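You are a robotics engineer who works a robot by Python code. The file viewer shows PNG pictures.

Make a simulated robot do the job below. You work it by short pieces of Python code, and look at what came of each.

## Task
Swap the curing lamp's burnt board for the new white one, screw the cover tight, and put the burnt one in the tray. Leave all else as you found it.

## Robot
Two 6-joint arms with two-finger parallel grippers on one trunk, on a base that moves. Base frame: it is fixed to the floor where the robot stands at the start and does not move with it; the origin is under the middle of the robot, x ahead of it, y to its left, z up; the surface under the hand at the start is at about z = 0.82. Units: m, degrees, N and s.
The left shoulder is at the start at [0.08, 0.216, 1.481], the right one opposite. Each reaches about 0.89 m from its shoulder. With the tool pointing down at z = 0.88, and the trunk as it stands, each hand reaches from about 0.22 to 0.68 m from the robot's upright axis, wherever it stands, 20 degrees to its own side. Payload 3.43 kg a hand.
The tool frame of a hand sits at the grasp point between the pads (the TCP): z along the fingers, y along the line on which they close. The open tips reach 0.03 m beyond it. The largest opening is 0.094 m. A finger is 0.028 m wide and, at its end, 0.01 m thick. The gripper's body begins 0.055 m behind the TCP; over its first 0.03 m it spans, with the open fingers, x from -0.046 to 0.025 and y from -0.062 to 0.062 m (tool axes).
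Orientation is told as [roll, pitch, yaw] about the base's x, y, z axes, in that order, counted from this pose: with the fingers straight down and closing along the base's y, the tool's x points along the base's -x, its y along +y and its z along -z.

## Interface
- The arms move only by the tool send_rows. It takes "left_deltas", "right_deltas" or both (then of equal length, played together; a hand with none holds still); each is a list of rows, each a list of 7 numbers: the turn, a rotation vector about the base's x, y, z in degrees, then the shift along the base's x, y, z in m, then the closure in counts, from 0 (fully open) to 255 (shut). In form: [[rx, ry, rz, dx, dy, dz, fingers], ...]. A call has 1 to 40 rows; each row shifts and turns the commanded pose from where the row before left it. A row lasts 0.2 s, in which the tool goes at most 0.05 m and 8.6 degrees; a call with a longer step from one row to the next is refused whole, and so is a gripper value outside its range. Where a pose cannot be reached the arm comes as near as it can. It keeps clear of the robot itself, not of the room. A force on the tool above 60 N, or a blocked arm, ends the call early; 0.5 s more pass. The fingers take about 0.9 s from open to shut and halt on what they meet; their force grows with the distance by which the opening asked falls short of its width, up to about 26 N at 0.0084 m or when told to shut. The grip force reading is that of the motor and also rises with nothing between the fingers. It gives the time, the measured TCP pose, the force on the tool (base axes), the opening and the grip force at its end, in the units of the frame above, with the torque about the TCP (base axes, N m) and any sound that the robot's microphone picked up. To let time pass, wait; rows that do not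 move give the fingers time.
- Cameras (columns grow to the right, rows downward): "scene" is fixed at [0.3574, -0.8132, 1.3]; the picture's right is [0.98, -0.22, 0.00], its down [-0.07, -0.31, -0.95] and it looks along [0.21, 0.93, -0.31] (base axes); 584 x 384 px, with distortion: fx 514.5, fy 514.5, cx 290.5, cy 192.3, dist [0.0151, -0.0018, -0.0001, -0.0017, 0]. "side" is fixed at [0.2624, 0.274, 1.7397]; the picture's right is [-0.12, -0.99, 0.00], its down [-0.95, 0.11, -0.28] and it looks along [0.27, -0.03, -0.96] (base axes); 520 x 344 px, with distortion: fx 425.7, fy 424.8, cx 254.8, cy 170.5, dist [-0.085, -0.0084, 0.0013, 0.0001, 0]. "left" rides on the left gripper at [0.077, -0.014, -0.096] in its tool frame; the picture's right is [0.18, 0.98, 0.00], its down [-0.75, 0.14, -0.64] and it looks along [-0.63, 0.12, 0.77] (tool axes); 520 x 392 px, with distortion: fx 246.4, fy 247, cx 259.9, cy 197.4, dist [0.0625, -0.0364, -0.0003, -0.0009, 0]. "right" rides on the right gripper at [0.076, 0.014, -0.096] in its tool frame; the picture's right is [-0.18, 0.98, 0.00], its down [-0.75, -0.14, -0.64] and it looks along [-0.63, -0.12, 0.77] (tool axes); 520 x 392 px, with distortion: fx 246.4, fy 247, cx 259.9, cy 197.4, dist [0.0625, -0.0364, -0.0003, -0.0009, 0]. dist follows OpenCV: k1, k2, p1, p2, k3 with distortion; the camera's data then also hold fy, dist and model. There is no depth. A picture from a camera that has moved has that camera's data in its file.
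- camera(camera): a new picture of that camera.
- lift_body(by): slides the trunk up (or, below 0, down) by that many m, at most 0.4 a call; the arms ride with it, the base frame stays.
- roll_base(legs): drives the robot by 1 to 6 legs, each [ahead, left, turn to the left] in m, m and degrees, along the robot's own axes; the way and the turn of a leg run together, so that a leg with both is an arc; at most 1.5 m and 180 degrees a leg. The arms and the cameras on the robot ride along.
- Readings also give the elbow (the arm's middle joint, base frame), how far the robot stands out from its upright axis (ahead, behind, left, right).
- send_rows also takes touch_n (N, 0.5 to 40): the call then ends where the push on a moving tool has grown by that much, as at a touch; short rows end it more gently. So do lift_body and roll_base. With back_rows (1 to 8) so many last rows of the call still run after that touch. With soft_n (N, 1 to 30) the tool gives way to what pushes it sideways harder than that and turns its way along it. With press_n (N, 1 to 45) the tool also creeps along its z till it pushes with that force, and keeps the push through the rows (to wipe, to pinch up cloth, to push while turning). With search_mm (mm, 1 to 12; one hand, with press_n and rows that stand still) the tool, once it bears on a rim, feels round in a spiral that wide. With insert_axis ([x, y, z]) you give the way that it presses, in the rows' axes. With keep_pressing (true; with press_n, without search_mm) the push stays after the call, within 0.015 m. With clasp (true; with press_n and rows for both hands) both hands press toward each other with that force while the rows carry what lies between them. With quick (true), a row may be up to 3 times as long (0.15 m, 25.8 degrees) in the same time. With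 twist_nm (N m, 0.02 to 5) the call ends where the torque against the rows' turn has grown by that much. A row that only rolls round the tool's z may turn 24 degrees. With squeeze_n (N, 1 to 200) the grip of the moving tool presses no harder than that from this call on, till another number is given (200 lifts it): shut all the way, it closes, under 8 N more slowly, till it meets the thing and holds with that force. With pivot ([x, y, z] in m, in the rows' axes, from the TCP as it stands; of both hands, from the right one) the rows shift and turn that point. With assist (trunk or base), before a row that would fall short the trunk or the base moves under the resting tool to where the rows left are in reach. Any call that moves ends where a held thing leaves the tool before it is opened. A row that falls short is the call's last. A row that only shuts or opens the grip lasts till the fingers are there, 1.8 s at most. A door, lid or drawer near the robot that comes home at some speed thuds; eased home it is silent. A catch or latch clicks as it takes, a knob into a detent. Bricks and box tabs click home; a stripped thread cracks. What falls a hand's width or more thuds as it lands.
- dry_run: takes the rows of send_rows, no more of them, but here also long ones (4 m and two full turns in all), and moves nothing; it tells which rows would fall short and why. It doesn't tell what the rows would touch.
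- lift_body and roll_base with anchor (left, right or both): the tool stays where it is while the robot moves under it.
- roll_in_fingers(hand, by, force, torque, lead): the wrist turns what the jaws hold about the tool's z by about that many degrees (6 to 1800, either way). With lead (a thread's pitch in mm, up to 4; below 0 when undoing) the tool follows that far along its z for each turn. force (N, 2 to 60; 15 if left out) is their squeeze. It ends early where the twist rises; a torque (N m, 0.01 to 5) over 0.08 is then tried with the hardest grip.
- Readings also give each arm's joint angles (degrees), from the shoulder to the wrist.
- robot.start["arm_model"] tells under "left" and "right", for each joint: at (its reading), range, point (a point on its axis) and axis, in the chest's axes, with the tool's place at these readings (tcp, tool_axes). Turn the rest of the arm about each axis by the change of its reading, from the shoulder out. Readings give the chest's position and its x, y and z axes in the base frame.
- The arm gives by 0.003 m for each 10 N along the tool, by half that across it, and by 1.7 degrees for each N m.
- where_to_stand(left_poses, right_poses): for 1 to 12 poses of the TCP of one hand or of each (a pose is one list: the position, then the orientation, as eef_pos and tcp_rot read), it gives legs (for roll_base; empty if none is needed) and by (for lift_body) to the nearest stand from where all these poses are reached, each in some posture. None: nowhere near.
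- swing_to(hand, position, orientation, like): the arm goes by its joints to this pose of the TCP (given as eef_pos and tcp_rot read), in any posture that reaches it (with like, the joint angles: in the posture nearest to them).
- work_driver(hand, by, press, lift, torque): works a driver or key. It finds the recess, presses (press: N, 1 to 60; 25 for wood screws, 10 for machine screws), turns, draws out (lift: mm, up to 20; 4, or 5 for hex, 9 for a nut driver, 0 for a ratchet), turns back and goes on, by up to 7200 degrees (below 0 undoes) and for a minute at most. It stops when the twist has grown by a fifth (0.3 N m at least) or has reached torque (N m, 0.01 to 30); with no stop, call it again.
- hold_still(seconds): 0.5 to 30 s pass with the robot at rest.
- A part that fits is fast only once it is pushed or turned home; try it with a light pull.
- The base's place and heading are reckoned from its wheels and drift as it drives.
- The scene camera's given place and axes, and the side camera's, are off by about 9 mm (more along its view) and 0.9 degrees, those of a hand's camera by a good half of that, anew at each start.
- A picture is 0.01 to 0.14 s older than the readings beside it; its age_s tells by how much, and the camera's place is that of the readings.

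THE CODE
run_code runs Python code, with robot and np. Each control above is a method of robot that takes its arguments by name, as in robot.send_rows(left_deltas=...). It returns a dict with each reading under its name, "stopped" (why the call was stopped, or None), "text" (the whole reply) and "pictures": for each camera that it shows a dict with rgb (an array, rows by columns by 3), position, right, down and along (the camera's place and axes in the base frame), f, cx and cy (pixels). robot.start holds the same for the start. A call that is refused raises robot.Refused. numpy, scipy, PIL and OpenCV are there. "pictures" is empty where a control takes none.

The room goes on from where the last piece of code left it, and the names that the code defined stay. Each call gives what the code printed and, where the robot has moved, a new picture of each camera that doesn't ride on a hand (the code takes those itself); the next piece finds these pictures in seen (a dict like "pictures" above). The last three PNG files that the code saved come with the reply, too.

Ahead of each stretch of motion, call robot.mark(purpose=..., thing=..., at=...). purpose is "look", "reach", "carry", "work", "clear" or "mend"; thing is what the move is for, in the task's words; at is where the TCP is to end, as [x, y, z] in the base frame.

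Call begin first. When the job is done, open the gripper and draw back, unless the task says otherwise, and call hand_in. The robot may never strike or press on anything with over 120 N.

Request:
begin()

```text
The code runs in /workdir/runs/start0.
t: 0.0
left_eef_pos: [0.3728, 0.4725, 0.9961]
left_tcp_rot: [0.1, 0.0, 0.2]
left_force: [-0.1, 0.0, -0.7]
left_torque: [0.0, -0.02, -0.05]
left_width: 0.0939
left_gripper_force: 0.1
left_joint angles: [41.1, 6.7, 0.0, 103.8, 0.0, -110.5, -41.0]
left_elbow: [0.1397, 0.2687, 1.1223]
right_eef_pos: [0.4565, 0.0608, 1.0446]
right_tcp_rot: [0.0, 0.0, 0.0]
right_force: [0.0, 0.4, -0.1]
right_torque: [-0.01, -0.02, 0.0]
right_width: 0.094
right_gripper_force: 0.0
right_joint angles: [-36.2, 20.5, 0.0, 93.5, 0.0, -114.0, 36.2]
right_elbow: [0.2093, -0.1177, 1.1529]
trunk travel left (down, up): [-0.812, 0.028]
robot x, y, heading: [-0.0008, 0.0002, -0.1]
stands out: [0.511, 0.332, 0.534, 0.313]
chest position: [0.0001, 0.0011, 1.4801]
chest axes: [[1.0, 0.0, -0.0002], [0.0, 1.0, -0.0001], [0.0002, 0.0001, 1.0]]
at 0 s; pictures: scene, side
```

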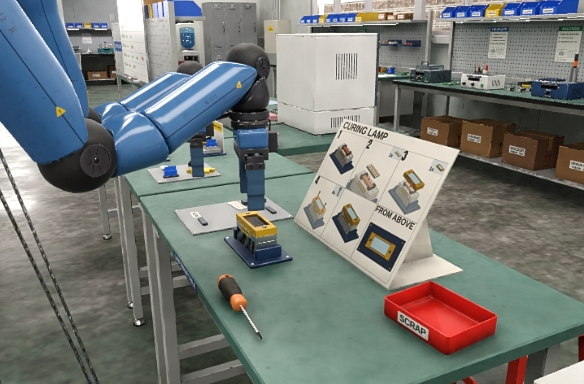

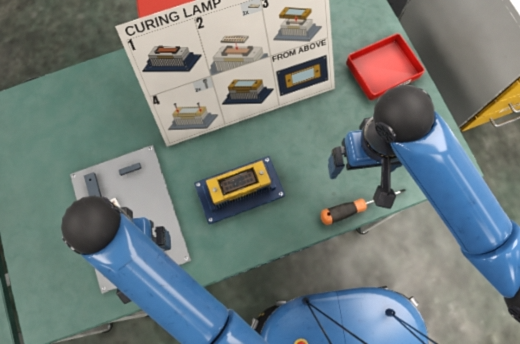

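```python
from PIL import Image
import cv2, json
print(robot.start.keys())
pics={}
for c in ['scene','side','left','right']:
    r=robot.camera(camera=c)
    p=r['pictures'][c]; pics[c]=p
    print(c,{k:v for k,v in p.items() if k!='rgb'})
def save(p,name,s=2,box=None):
    im=Image.fromarray(np.asarray(p['rgb'] if isinstance(p,dict) else p).astype(np.uint8))
    if box: im=im.crop(box)
    im=im.resize((int(im.width*s),int(im.height*s)),Image.LANCZOS); im.save(name)
save(pics['left'],'l.png',2);save(pics['right'],'r.png',2);save(pics['side'],'s.png',3)
print(robot.start['arm_model'])
```

```text
dict_keys(['stopped', 'text', 't', 'left_eef_pos', 'left_tcp_rot', 'left_force', 'left_torque', 'left_width', 'left_gripper_force', 'left_joint angles', 'left_elbow', 'right_eef_pos', 'right_tcp_rot', 'right_force', 'right_torque', 'right_width', 'right_gripper_force', 'right_joint angles', 'right_elbow', 'trunk travel left (down, up)', 'robot x, y, heading', 'stands out', 'chest position', 'chest axes', 'pictures', 'arm_model'])
scene {'position': array([ 0.3574, -0.8132,  1.3   ]), 'right': array([ 0.9761, -0.2174,  0.    ]), 'down': array([-0.0684, -0.3068, -0.9493]), 'along': array([ 0.2064,  0.9266, -0.3144]), 'f': 514.5, 'cx': 290.5, 'cy': 192.3, 'fy': 514.5, 'dist': array([ 0.0151, -0.0018, -0.0001, -0.0017,  0.    ]), 'model': 'radial', 'age_s': 0.107}
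side {'position': array([0.2624, 0.274 , 1.7397]), 'right': array([-0.1181, -0.993 ,  0.    ]), 'down': array([-0.9544,  0.1135, -0.2763]), 'along': array([ 0.2743, -0.0326, -0.9611]), 'f': 425.7, 'cx': 254.8, 'cy': 170.5, 'fy': 424.8, 'dist': array([-0.085 , -0.0084,  0.0013,  0.0001,  0.    ]), 'model': 'radial', 'age_s': 0.074}
left {'position': array([0.2967, 0.4569, 1.0936]), 'right': array([-0.1843,  0.9829, -0.0013]), 'down': array([0.7536, 0.1422, 0.6418]), 'along': array([ 0.6309,  0.1173, -0.7669]), 'f': 246.4, 'cx': 259.9, 'cy': 197.4, 'fy': 247.0, 'dist': array([ 0.0625, -0.0364, -0.0003, -0.0009,  0.    ]), 'model': 'radial', 'age_s': 0.046}
right {'position': array([0.3803, 0.074 , 1.1409]), 'right': array([ 0.1837,  0.983 , -0.0012]), 'down': array([ 0.7532, -0.1399,  0.6427]), 'along': array([ 0.6316, -0.119 , -0.7661]), 'f': 246.4, 'cx': 259.9, 'cy': 197.4, 'fy': 247.0, 'dist': array([ 0.0625, -0.0364, -0.0003, -0.0009,  0.    ]), 'model': 'radial', 'age_s': 0.04}
{'left': {'at': [41.12, 6.68, 0.0, 103.84, 0.02, -110.49, -41.04], 'range': [[-107.0, 107.0], [-66.0, 124.0], [0.0, 0.0], [2.0, 147.0], [-164.0, 164.0], [-115.0, 115.0], [-172.0, 172.0]], 'point': [[0.0797, 0.2155, 0.1021], [0.0797, 0.2155, 0.0002], [0.0893, 0.2238, -0.1077], [0.1392, 0.2674, -0.3554], [0.2207, 0.3385, -0.3544], [0.373, 0.4715, -0.2787], [0.3731, 0.4716, -0.3487]], 'axis': [[-0.0002, -0.0001, 1.0], [0.6577, -0.7533, 0.0], [0.0, 0.0, 0.0], [0.6577, -0.7533, 0.0], [-0.7054, -0.6159, -0.3508], [0.6576, -0.7534, 0.0004], [-0.0009, -0.0003, 1.0]], 'slides': [False, False, False, False, False, False, False], 'tcp': [0.3732, 0.4716, -0.4837], 'tool_axes': [[-1.0, -0.0012, -0.0009], [-0.0012, 1.0, 0.0003], [0.0009, 0.0003, -1.0]]}, 'right': {'at': [-36.16, 20.5, 0.0, 93.5, 0.0, -114.0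, 36.16], 'range': [[-107.0, 107.0], [-66.0, 124.0], [0.0, 0.0], [2.0, 147.0], [-164.0, 164.0], [-115.0, 115.0], [-172.0, 172.0]], 'point': [[0.0797, -0.2158, 0.1021], [0.0797, -0.2158, 0.0002], [0.1105, -0.1933, -0.1016], [0.2102, -0.1204, -0.3263], [0.2973, -0.0568, -0.3188], [0.4566, 0.0596, -0.2309], [0.4566, 0.0596, -0.3009]], 'axis': [[0.0002, 0.0001, -1.0], [0.59, -0.8074, 0.0], [0.0, 0.0, 0.0], [0.59, -0.8074, 0.0], [0.7375, 0.539, 0.4069], [0.59, -0.8074, 0.0001], [0.0002, 0.0001, -1.0]], 'slides': [False, False, False, False, False, False, False], 'tcp': [0.4566, 0.0596, -0.4359], 'tool_axes': [[-1.0, 0.0001, -0.0002], [0.0001, 1.0, 0.0001], [0.0002, 0.0001, -1.0]]}}
at 0 s; pictures: l.png, r.png, s.png
```

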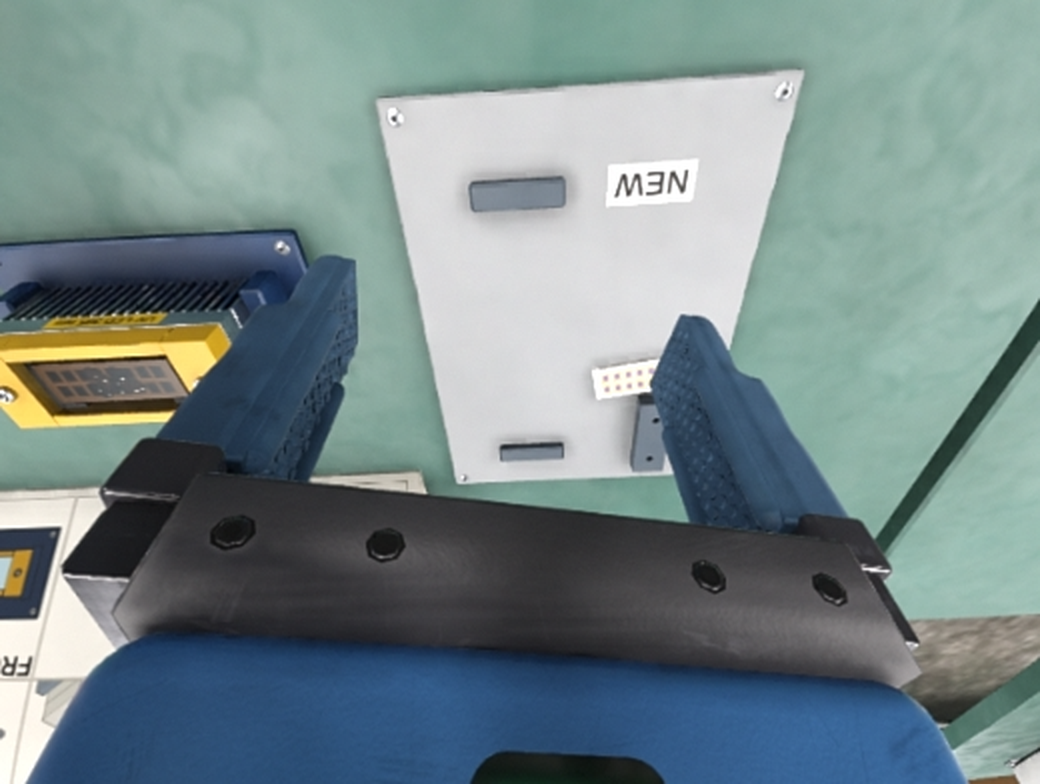

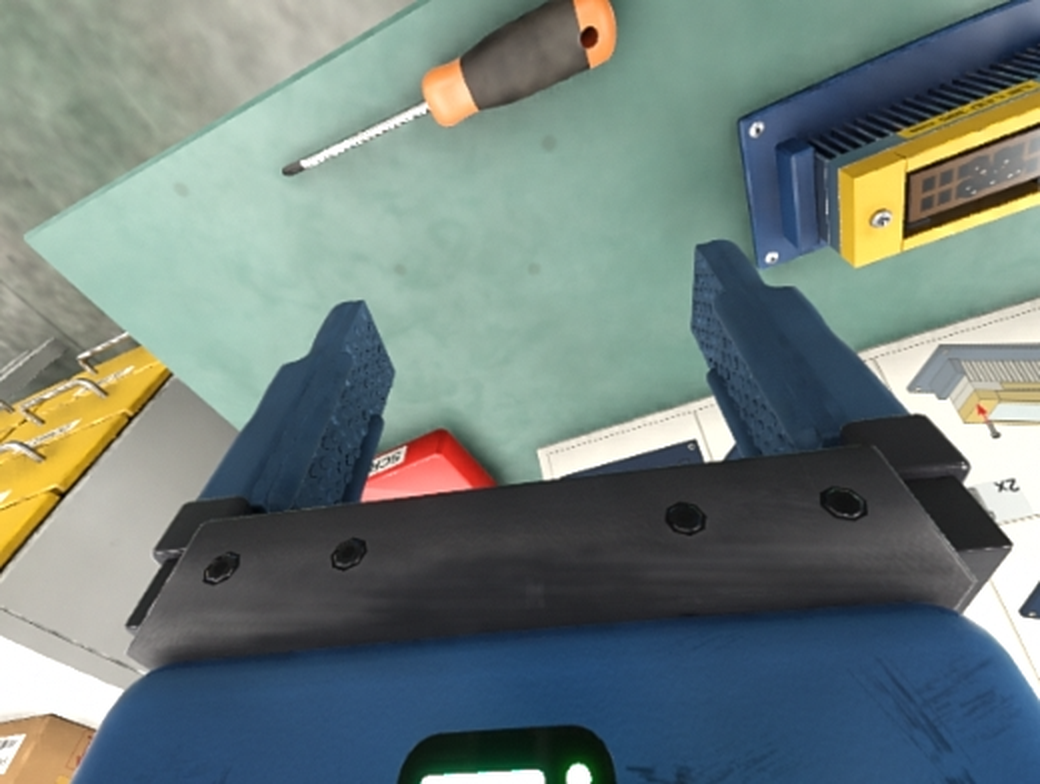

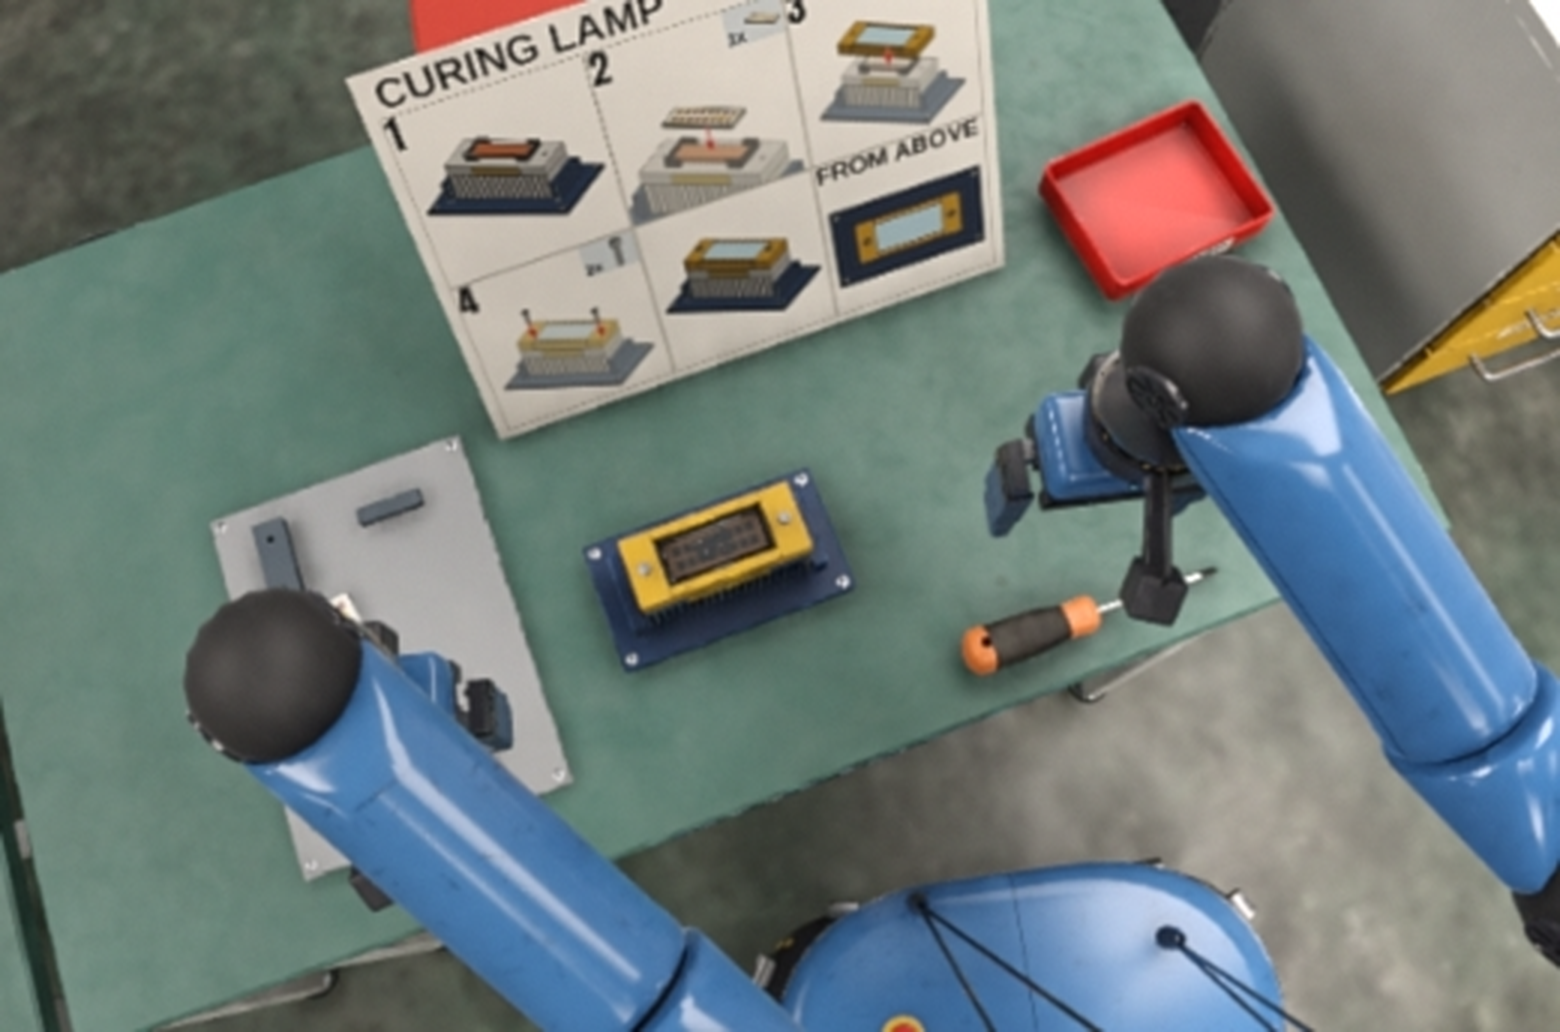

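```python
def grab(c,n=6):
    a=[]
    for i in range(n):
        p=robot.camera(camera=c)['pictures'][c]; a.append(p['rgb'].astype(float))
    p=dict(p); p['rgb']=np.clip(np.mean(a,0)+.5,0,255).astype(np.uint8); p['std']=np.std(a,0).mean(); return p
P0={c:grab(c) for c in ['scene','side','left','right']}
print([p['std'] for p in P0.values()])
save(P0['scene'],'a.png',7,(285,110,475,300))
save(P0['side'],'b.png',6,(110,0,345,150))
save(P0['scene'],'c.png',7,(165,185,305,345))
```

```text
[np.float64(0.6806723759092461), np.float64(0.6843779344408564), np.float64(2.7169093954018066), np.float64(2.164198790331253)]
at 0 s; pictures: a.png, b.png, c.png
```

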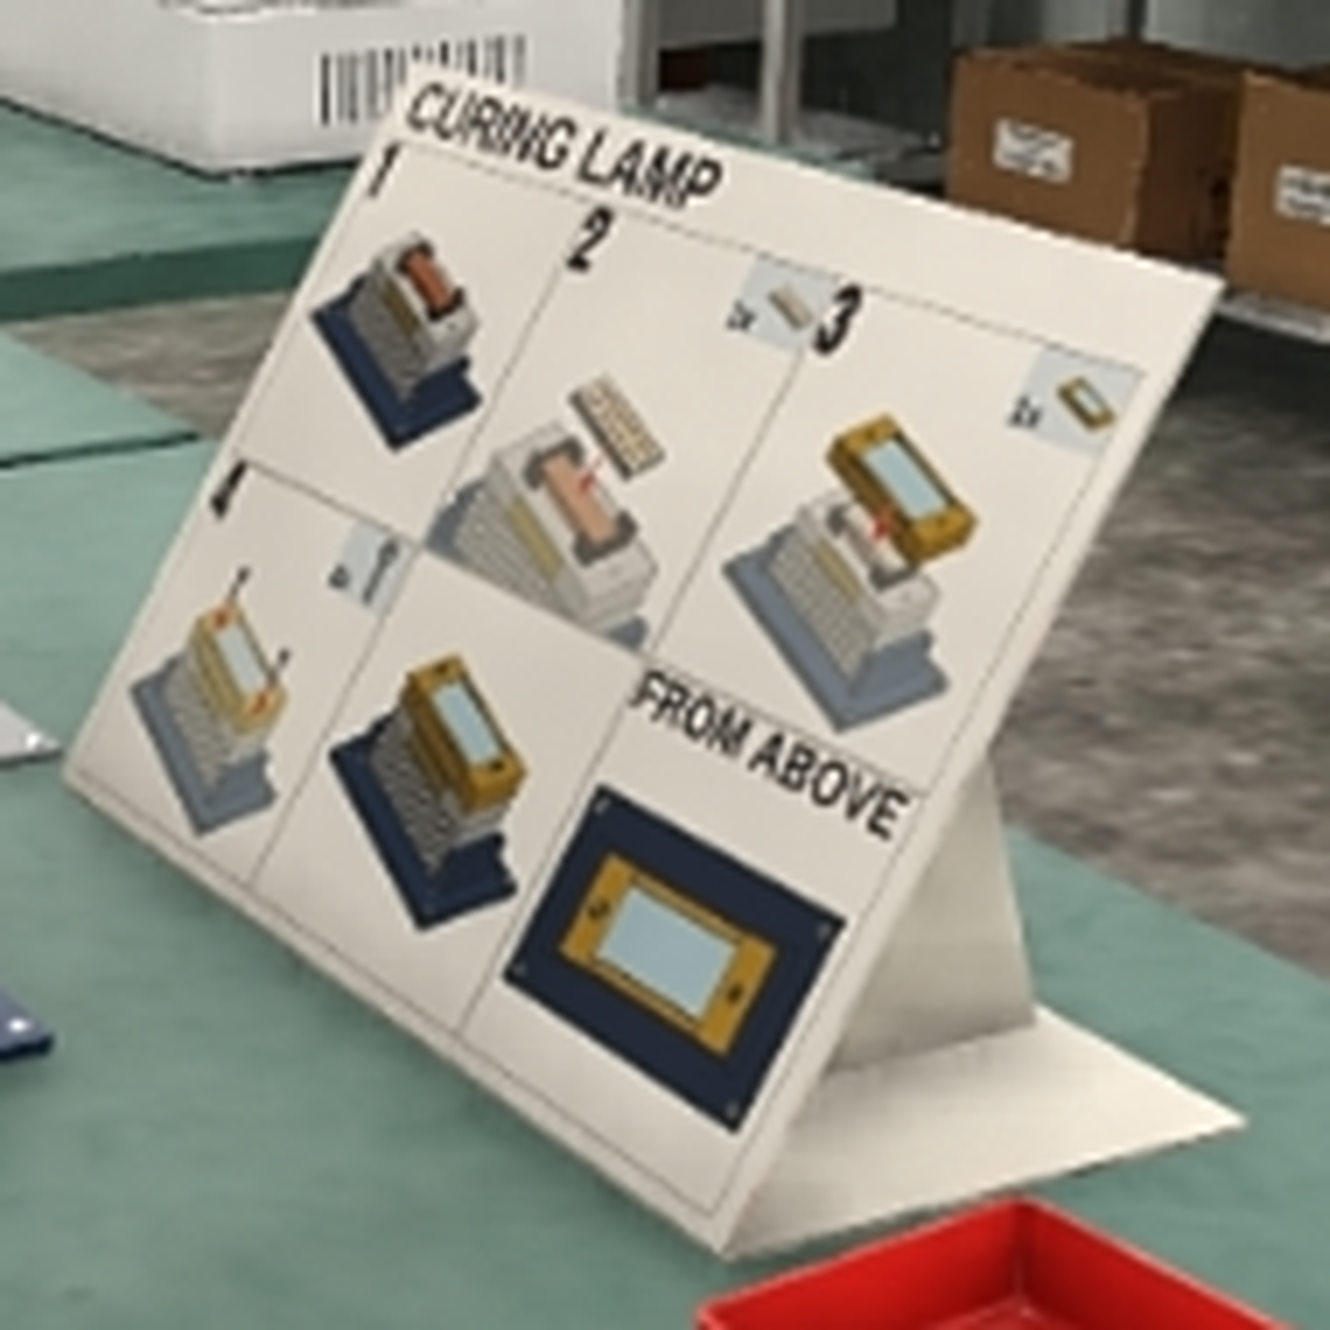

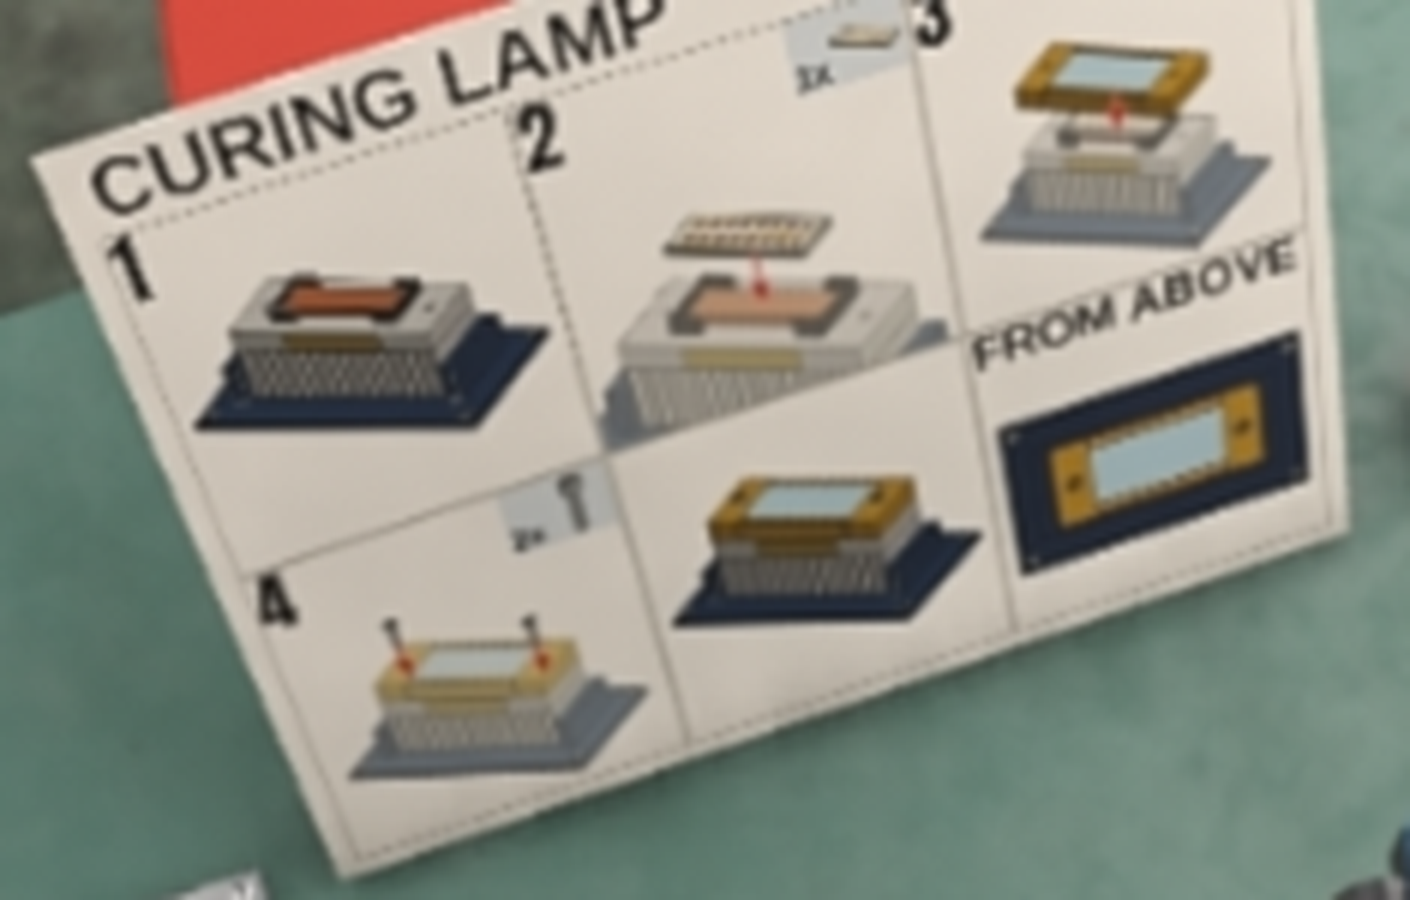

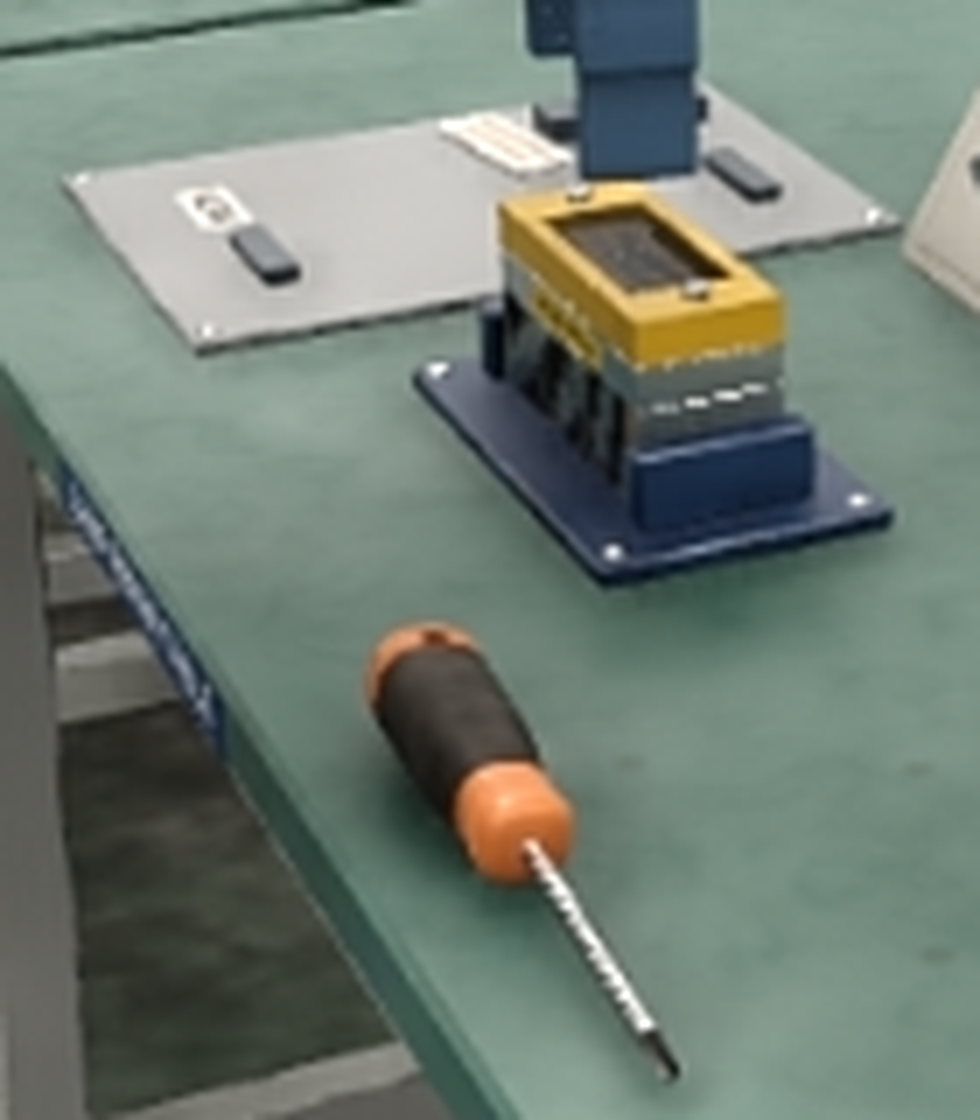

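```python
from PIL import ImageDraw
def crop(p,box,s,marks=None,step=10):
    rgb=p['rgb'] if isinstance(p,dict) else p
    im=Image.fromarray(rgb).crop(box); im=im.resize((im.width*s,im.height*s),Image.BICUBIC)
    d=ImageDraw.Draw(im)
    for u in range((box[0]//step+1)*step,box[2],step):
        x=(u-box[0]+.5)*s; d.line([(x,0),(x,8)],fill=(255,0,0)); d.text((x+2,8),str(u),fill=(255,0,0))
    for v in range((box[1]//step+1)*step,box[3],step):
        y=(v-box[1]+.5)*s; d.line([(0,y),(8,y)],fill=(255,0,0)); d.text((10,y-5),str(v),fill=(255,0,0))
    if marks is not None:
        for m in marks:
            x=(m[0]-box[0]+.5)*s;y=(m[1]-box[1]+.5)*s
            d.line([(x-5,y),(x+5,y)],fill=(255,0,255));d.line([(x,y-5),(x,y+5)],fill=(255,0,255))
    return im
crop(P0['side'],(185,145,415,235),7).save('a.png')
crop(P0['right'],(350,0,520,150),8).save('b.png')
crop(P0['left'],(0,100,180,230),8).save('c.png')
```

```text
at 0 s; pictures: a.png, b.png, c.png
```

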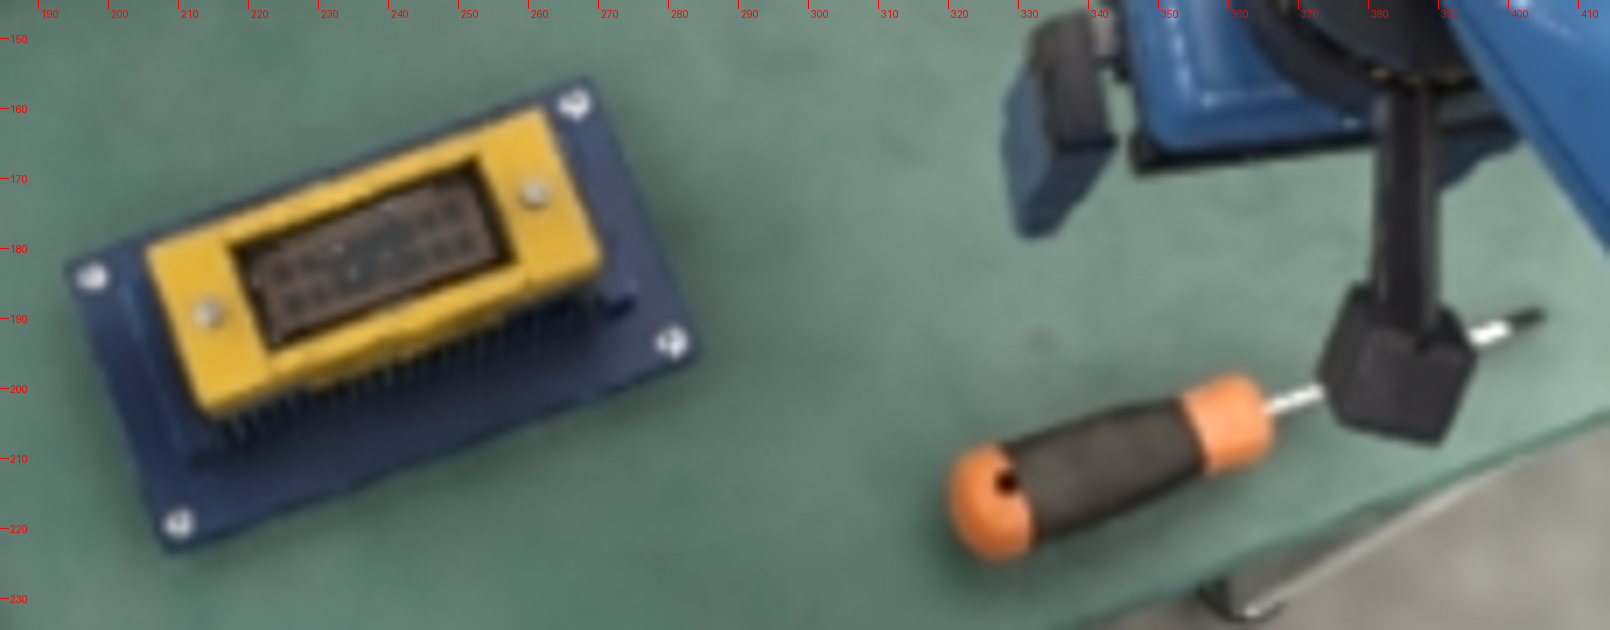

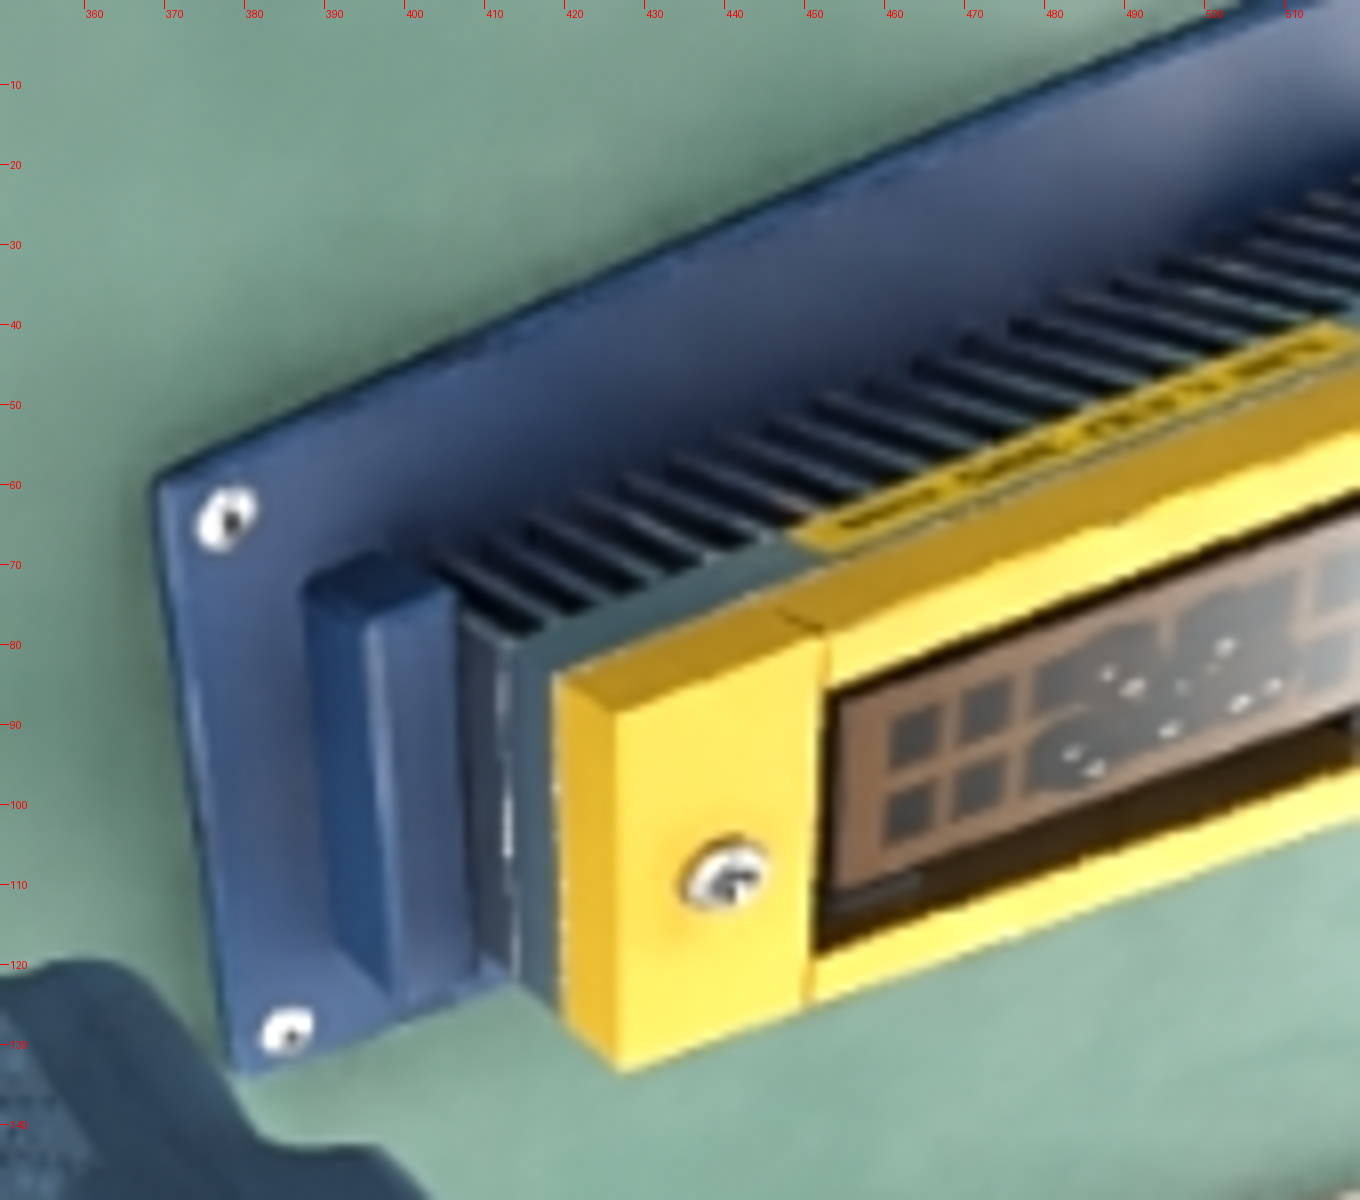

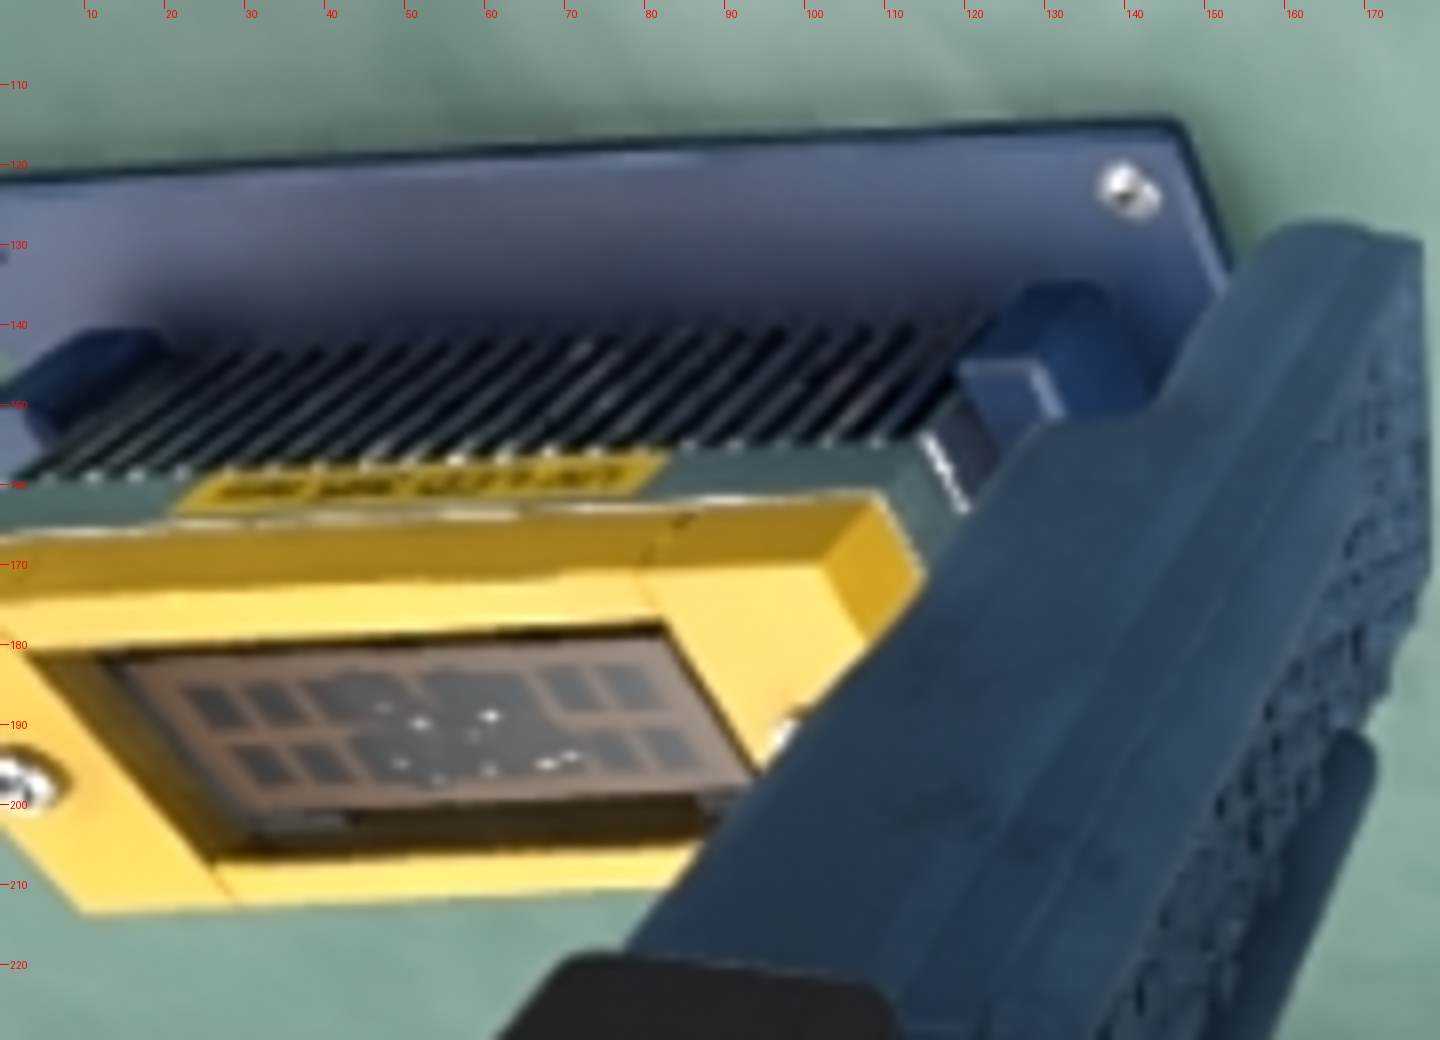

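```python
crop(P0['left'],(180,25,410,250),6).save('a.png')
crop(P0['right'],(130,0,320,110),8).save('b.png')
crop(P0['side'],(60,135,200,300),8).save('c.png')
```

```text
at 0 s; pictures: a.png, b.png, c.png
```

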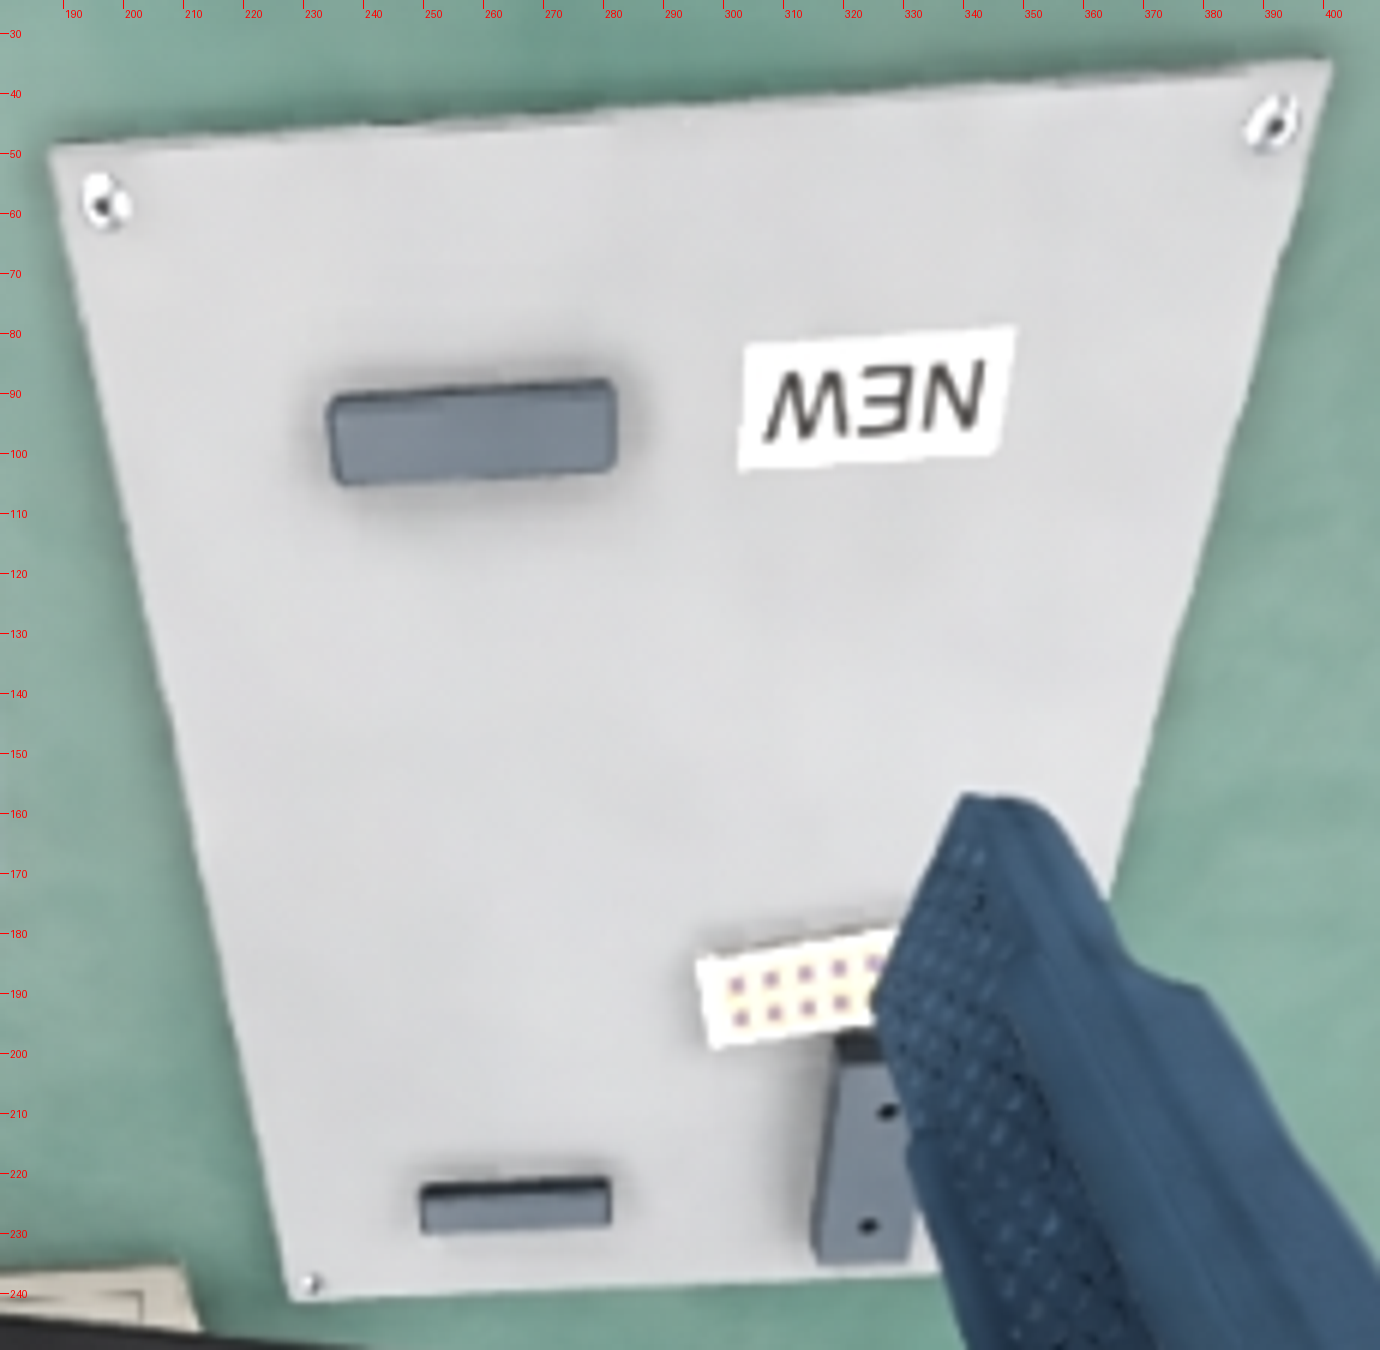

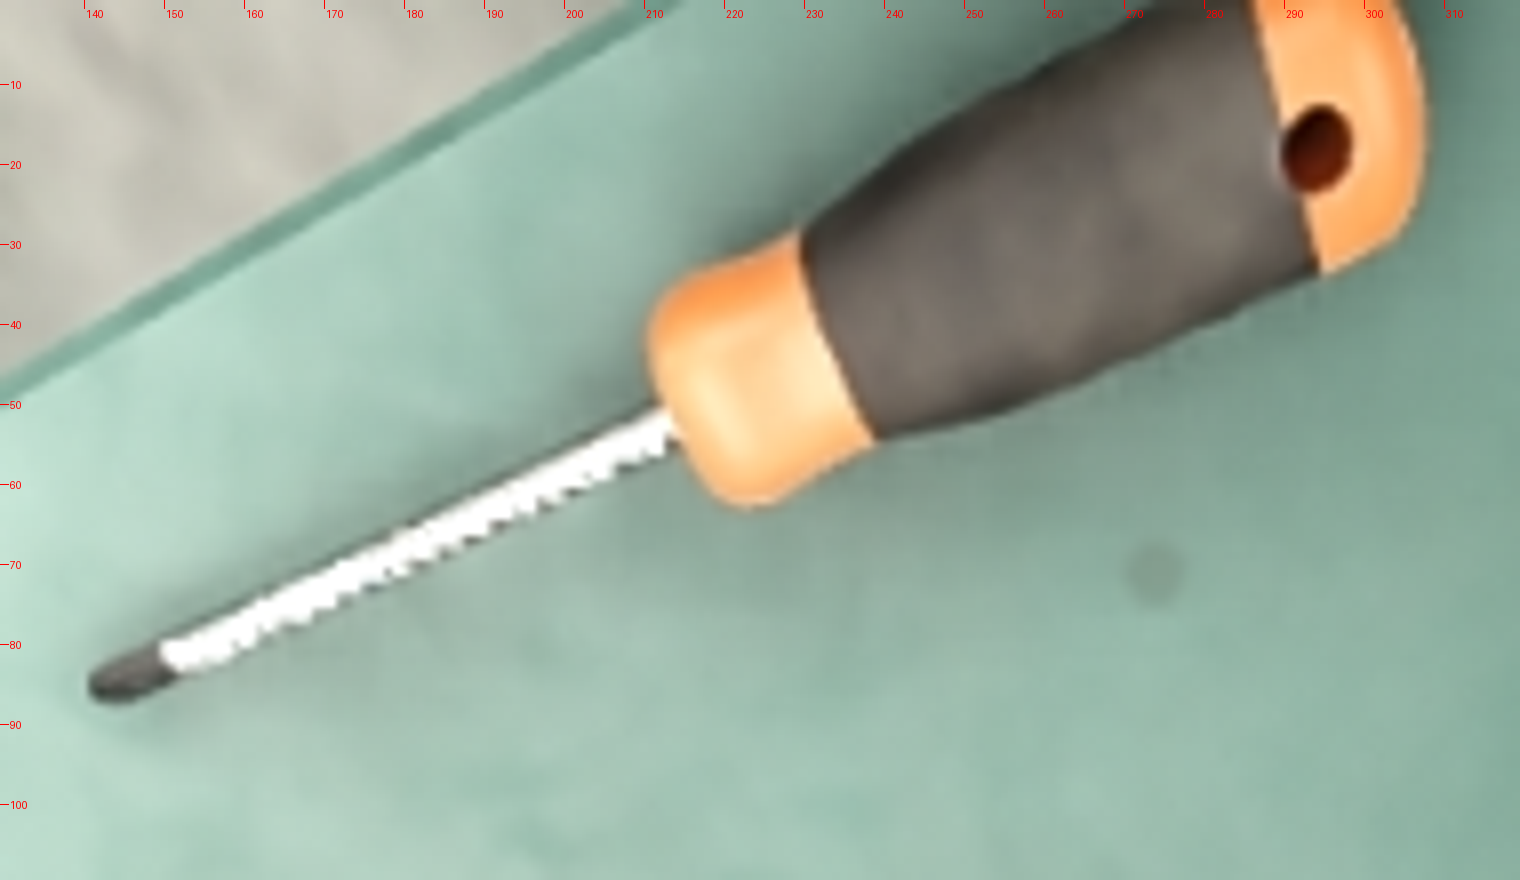

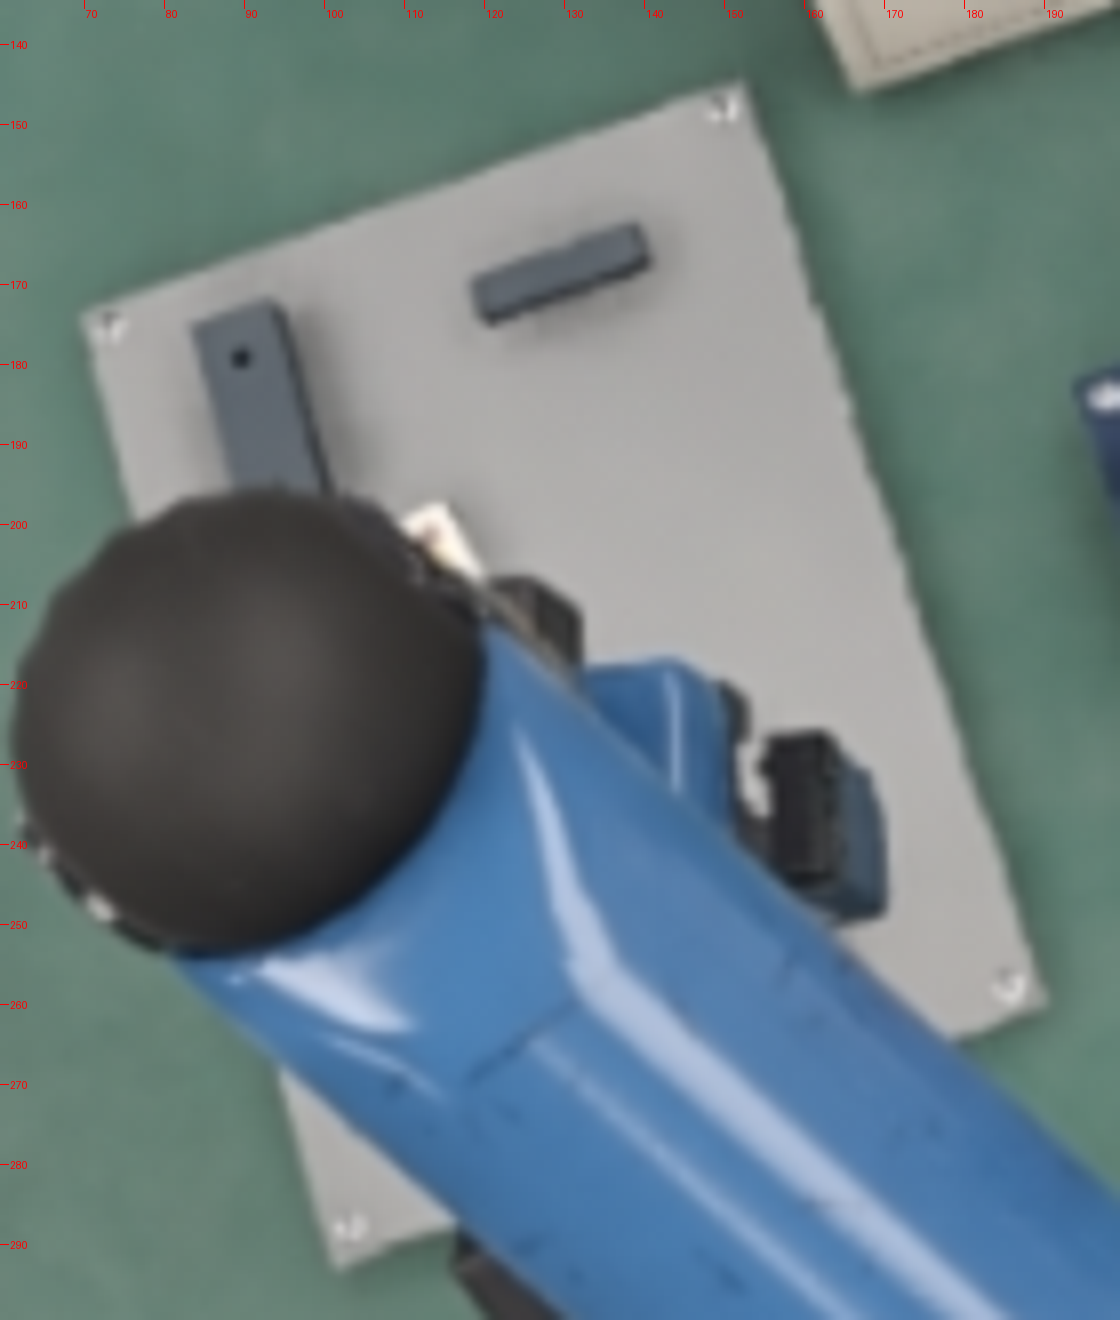

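```python
crop(P0['scene'],(168,190,300,275),11).save('a.png')
crop(P0['scene'],(205,265,285,350),11).save('b.png')
crop(P0['side'],(335,20,445,115),10).save('c.png')
```

```text
at 0 s; pictures: a.png, b.png, c.png
```

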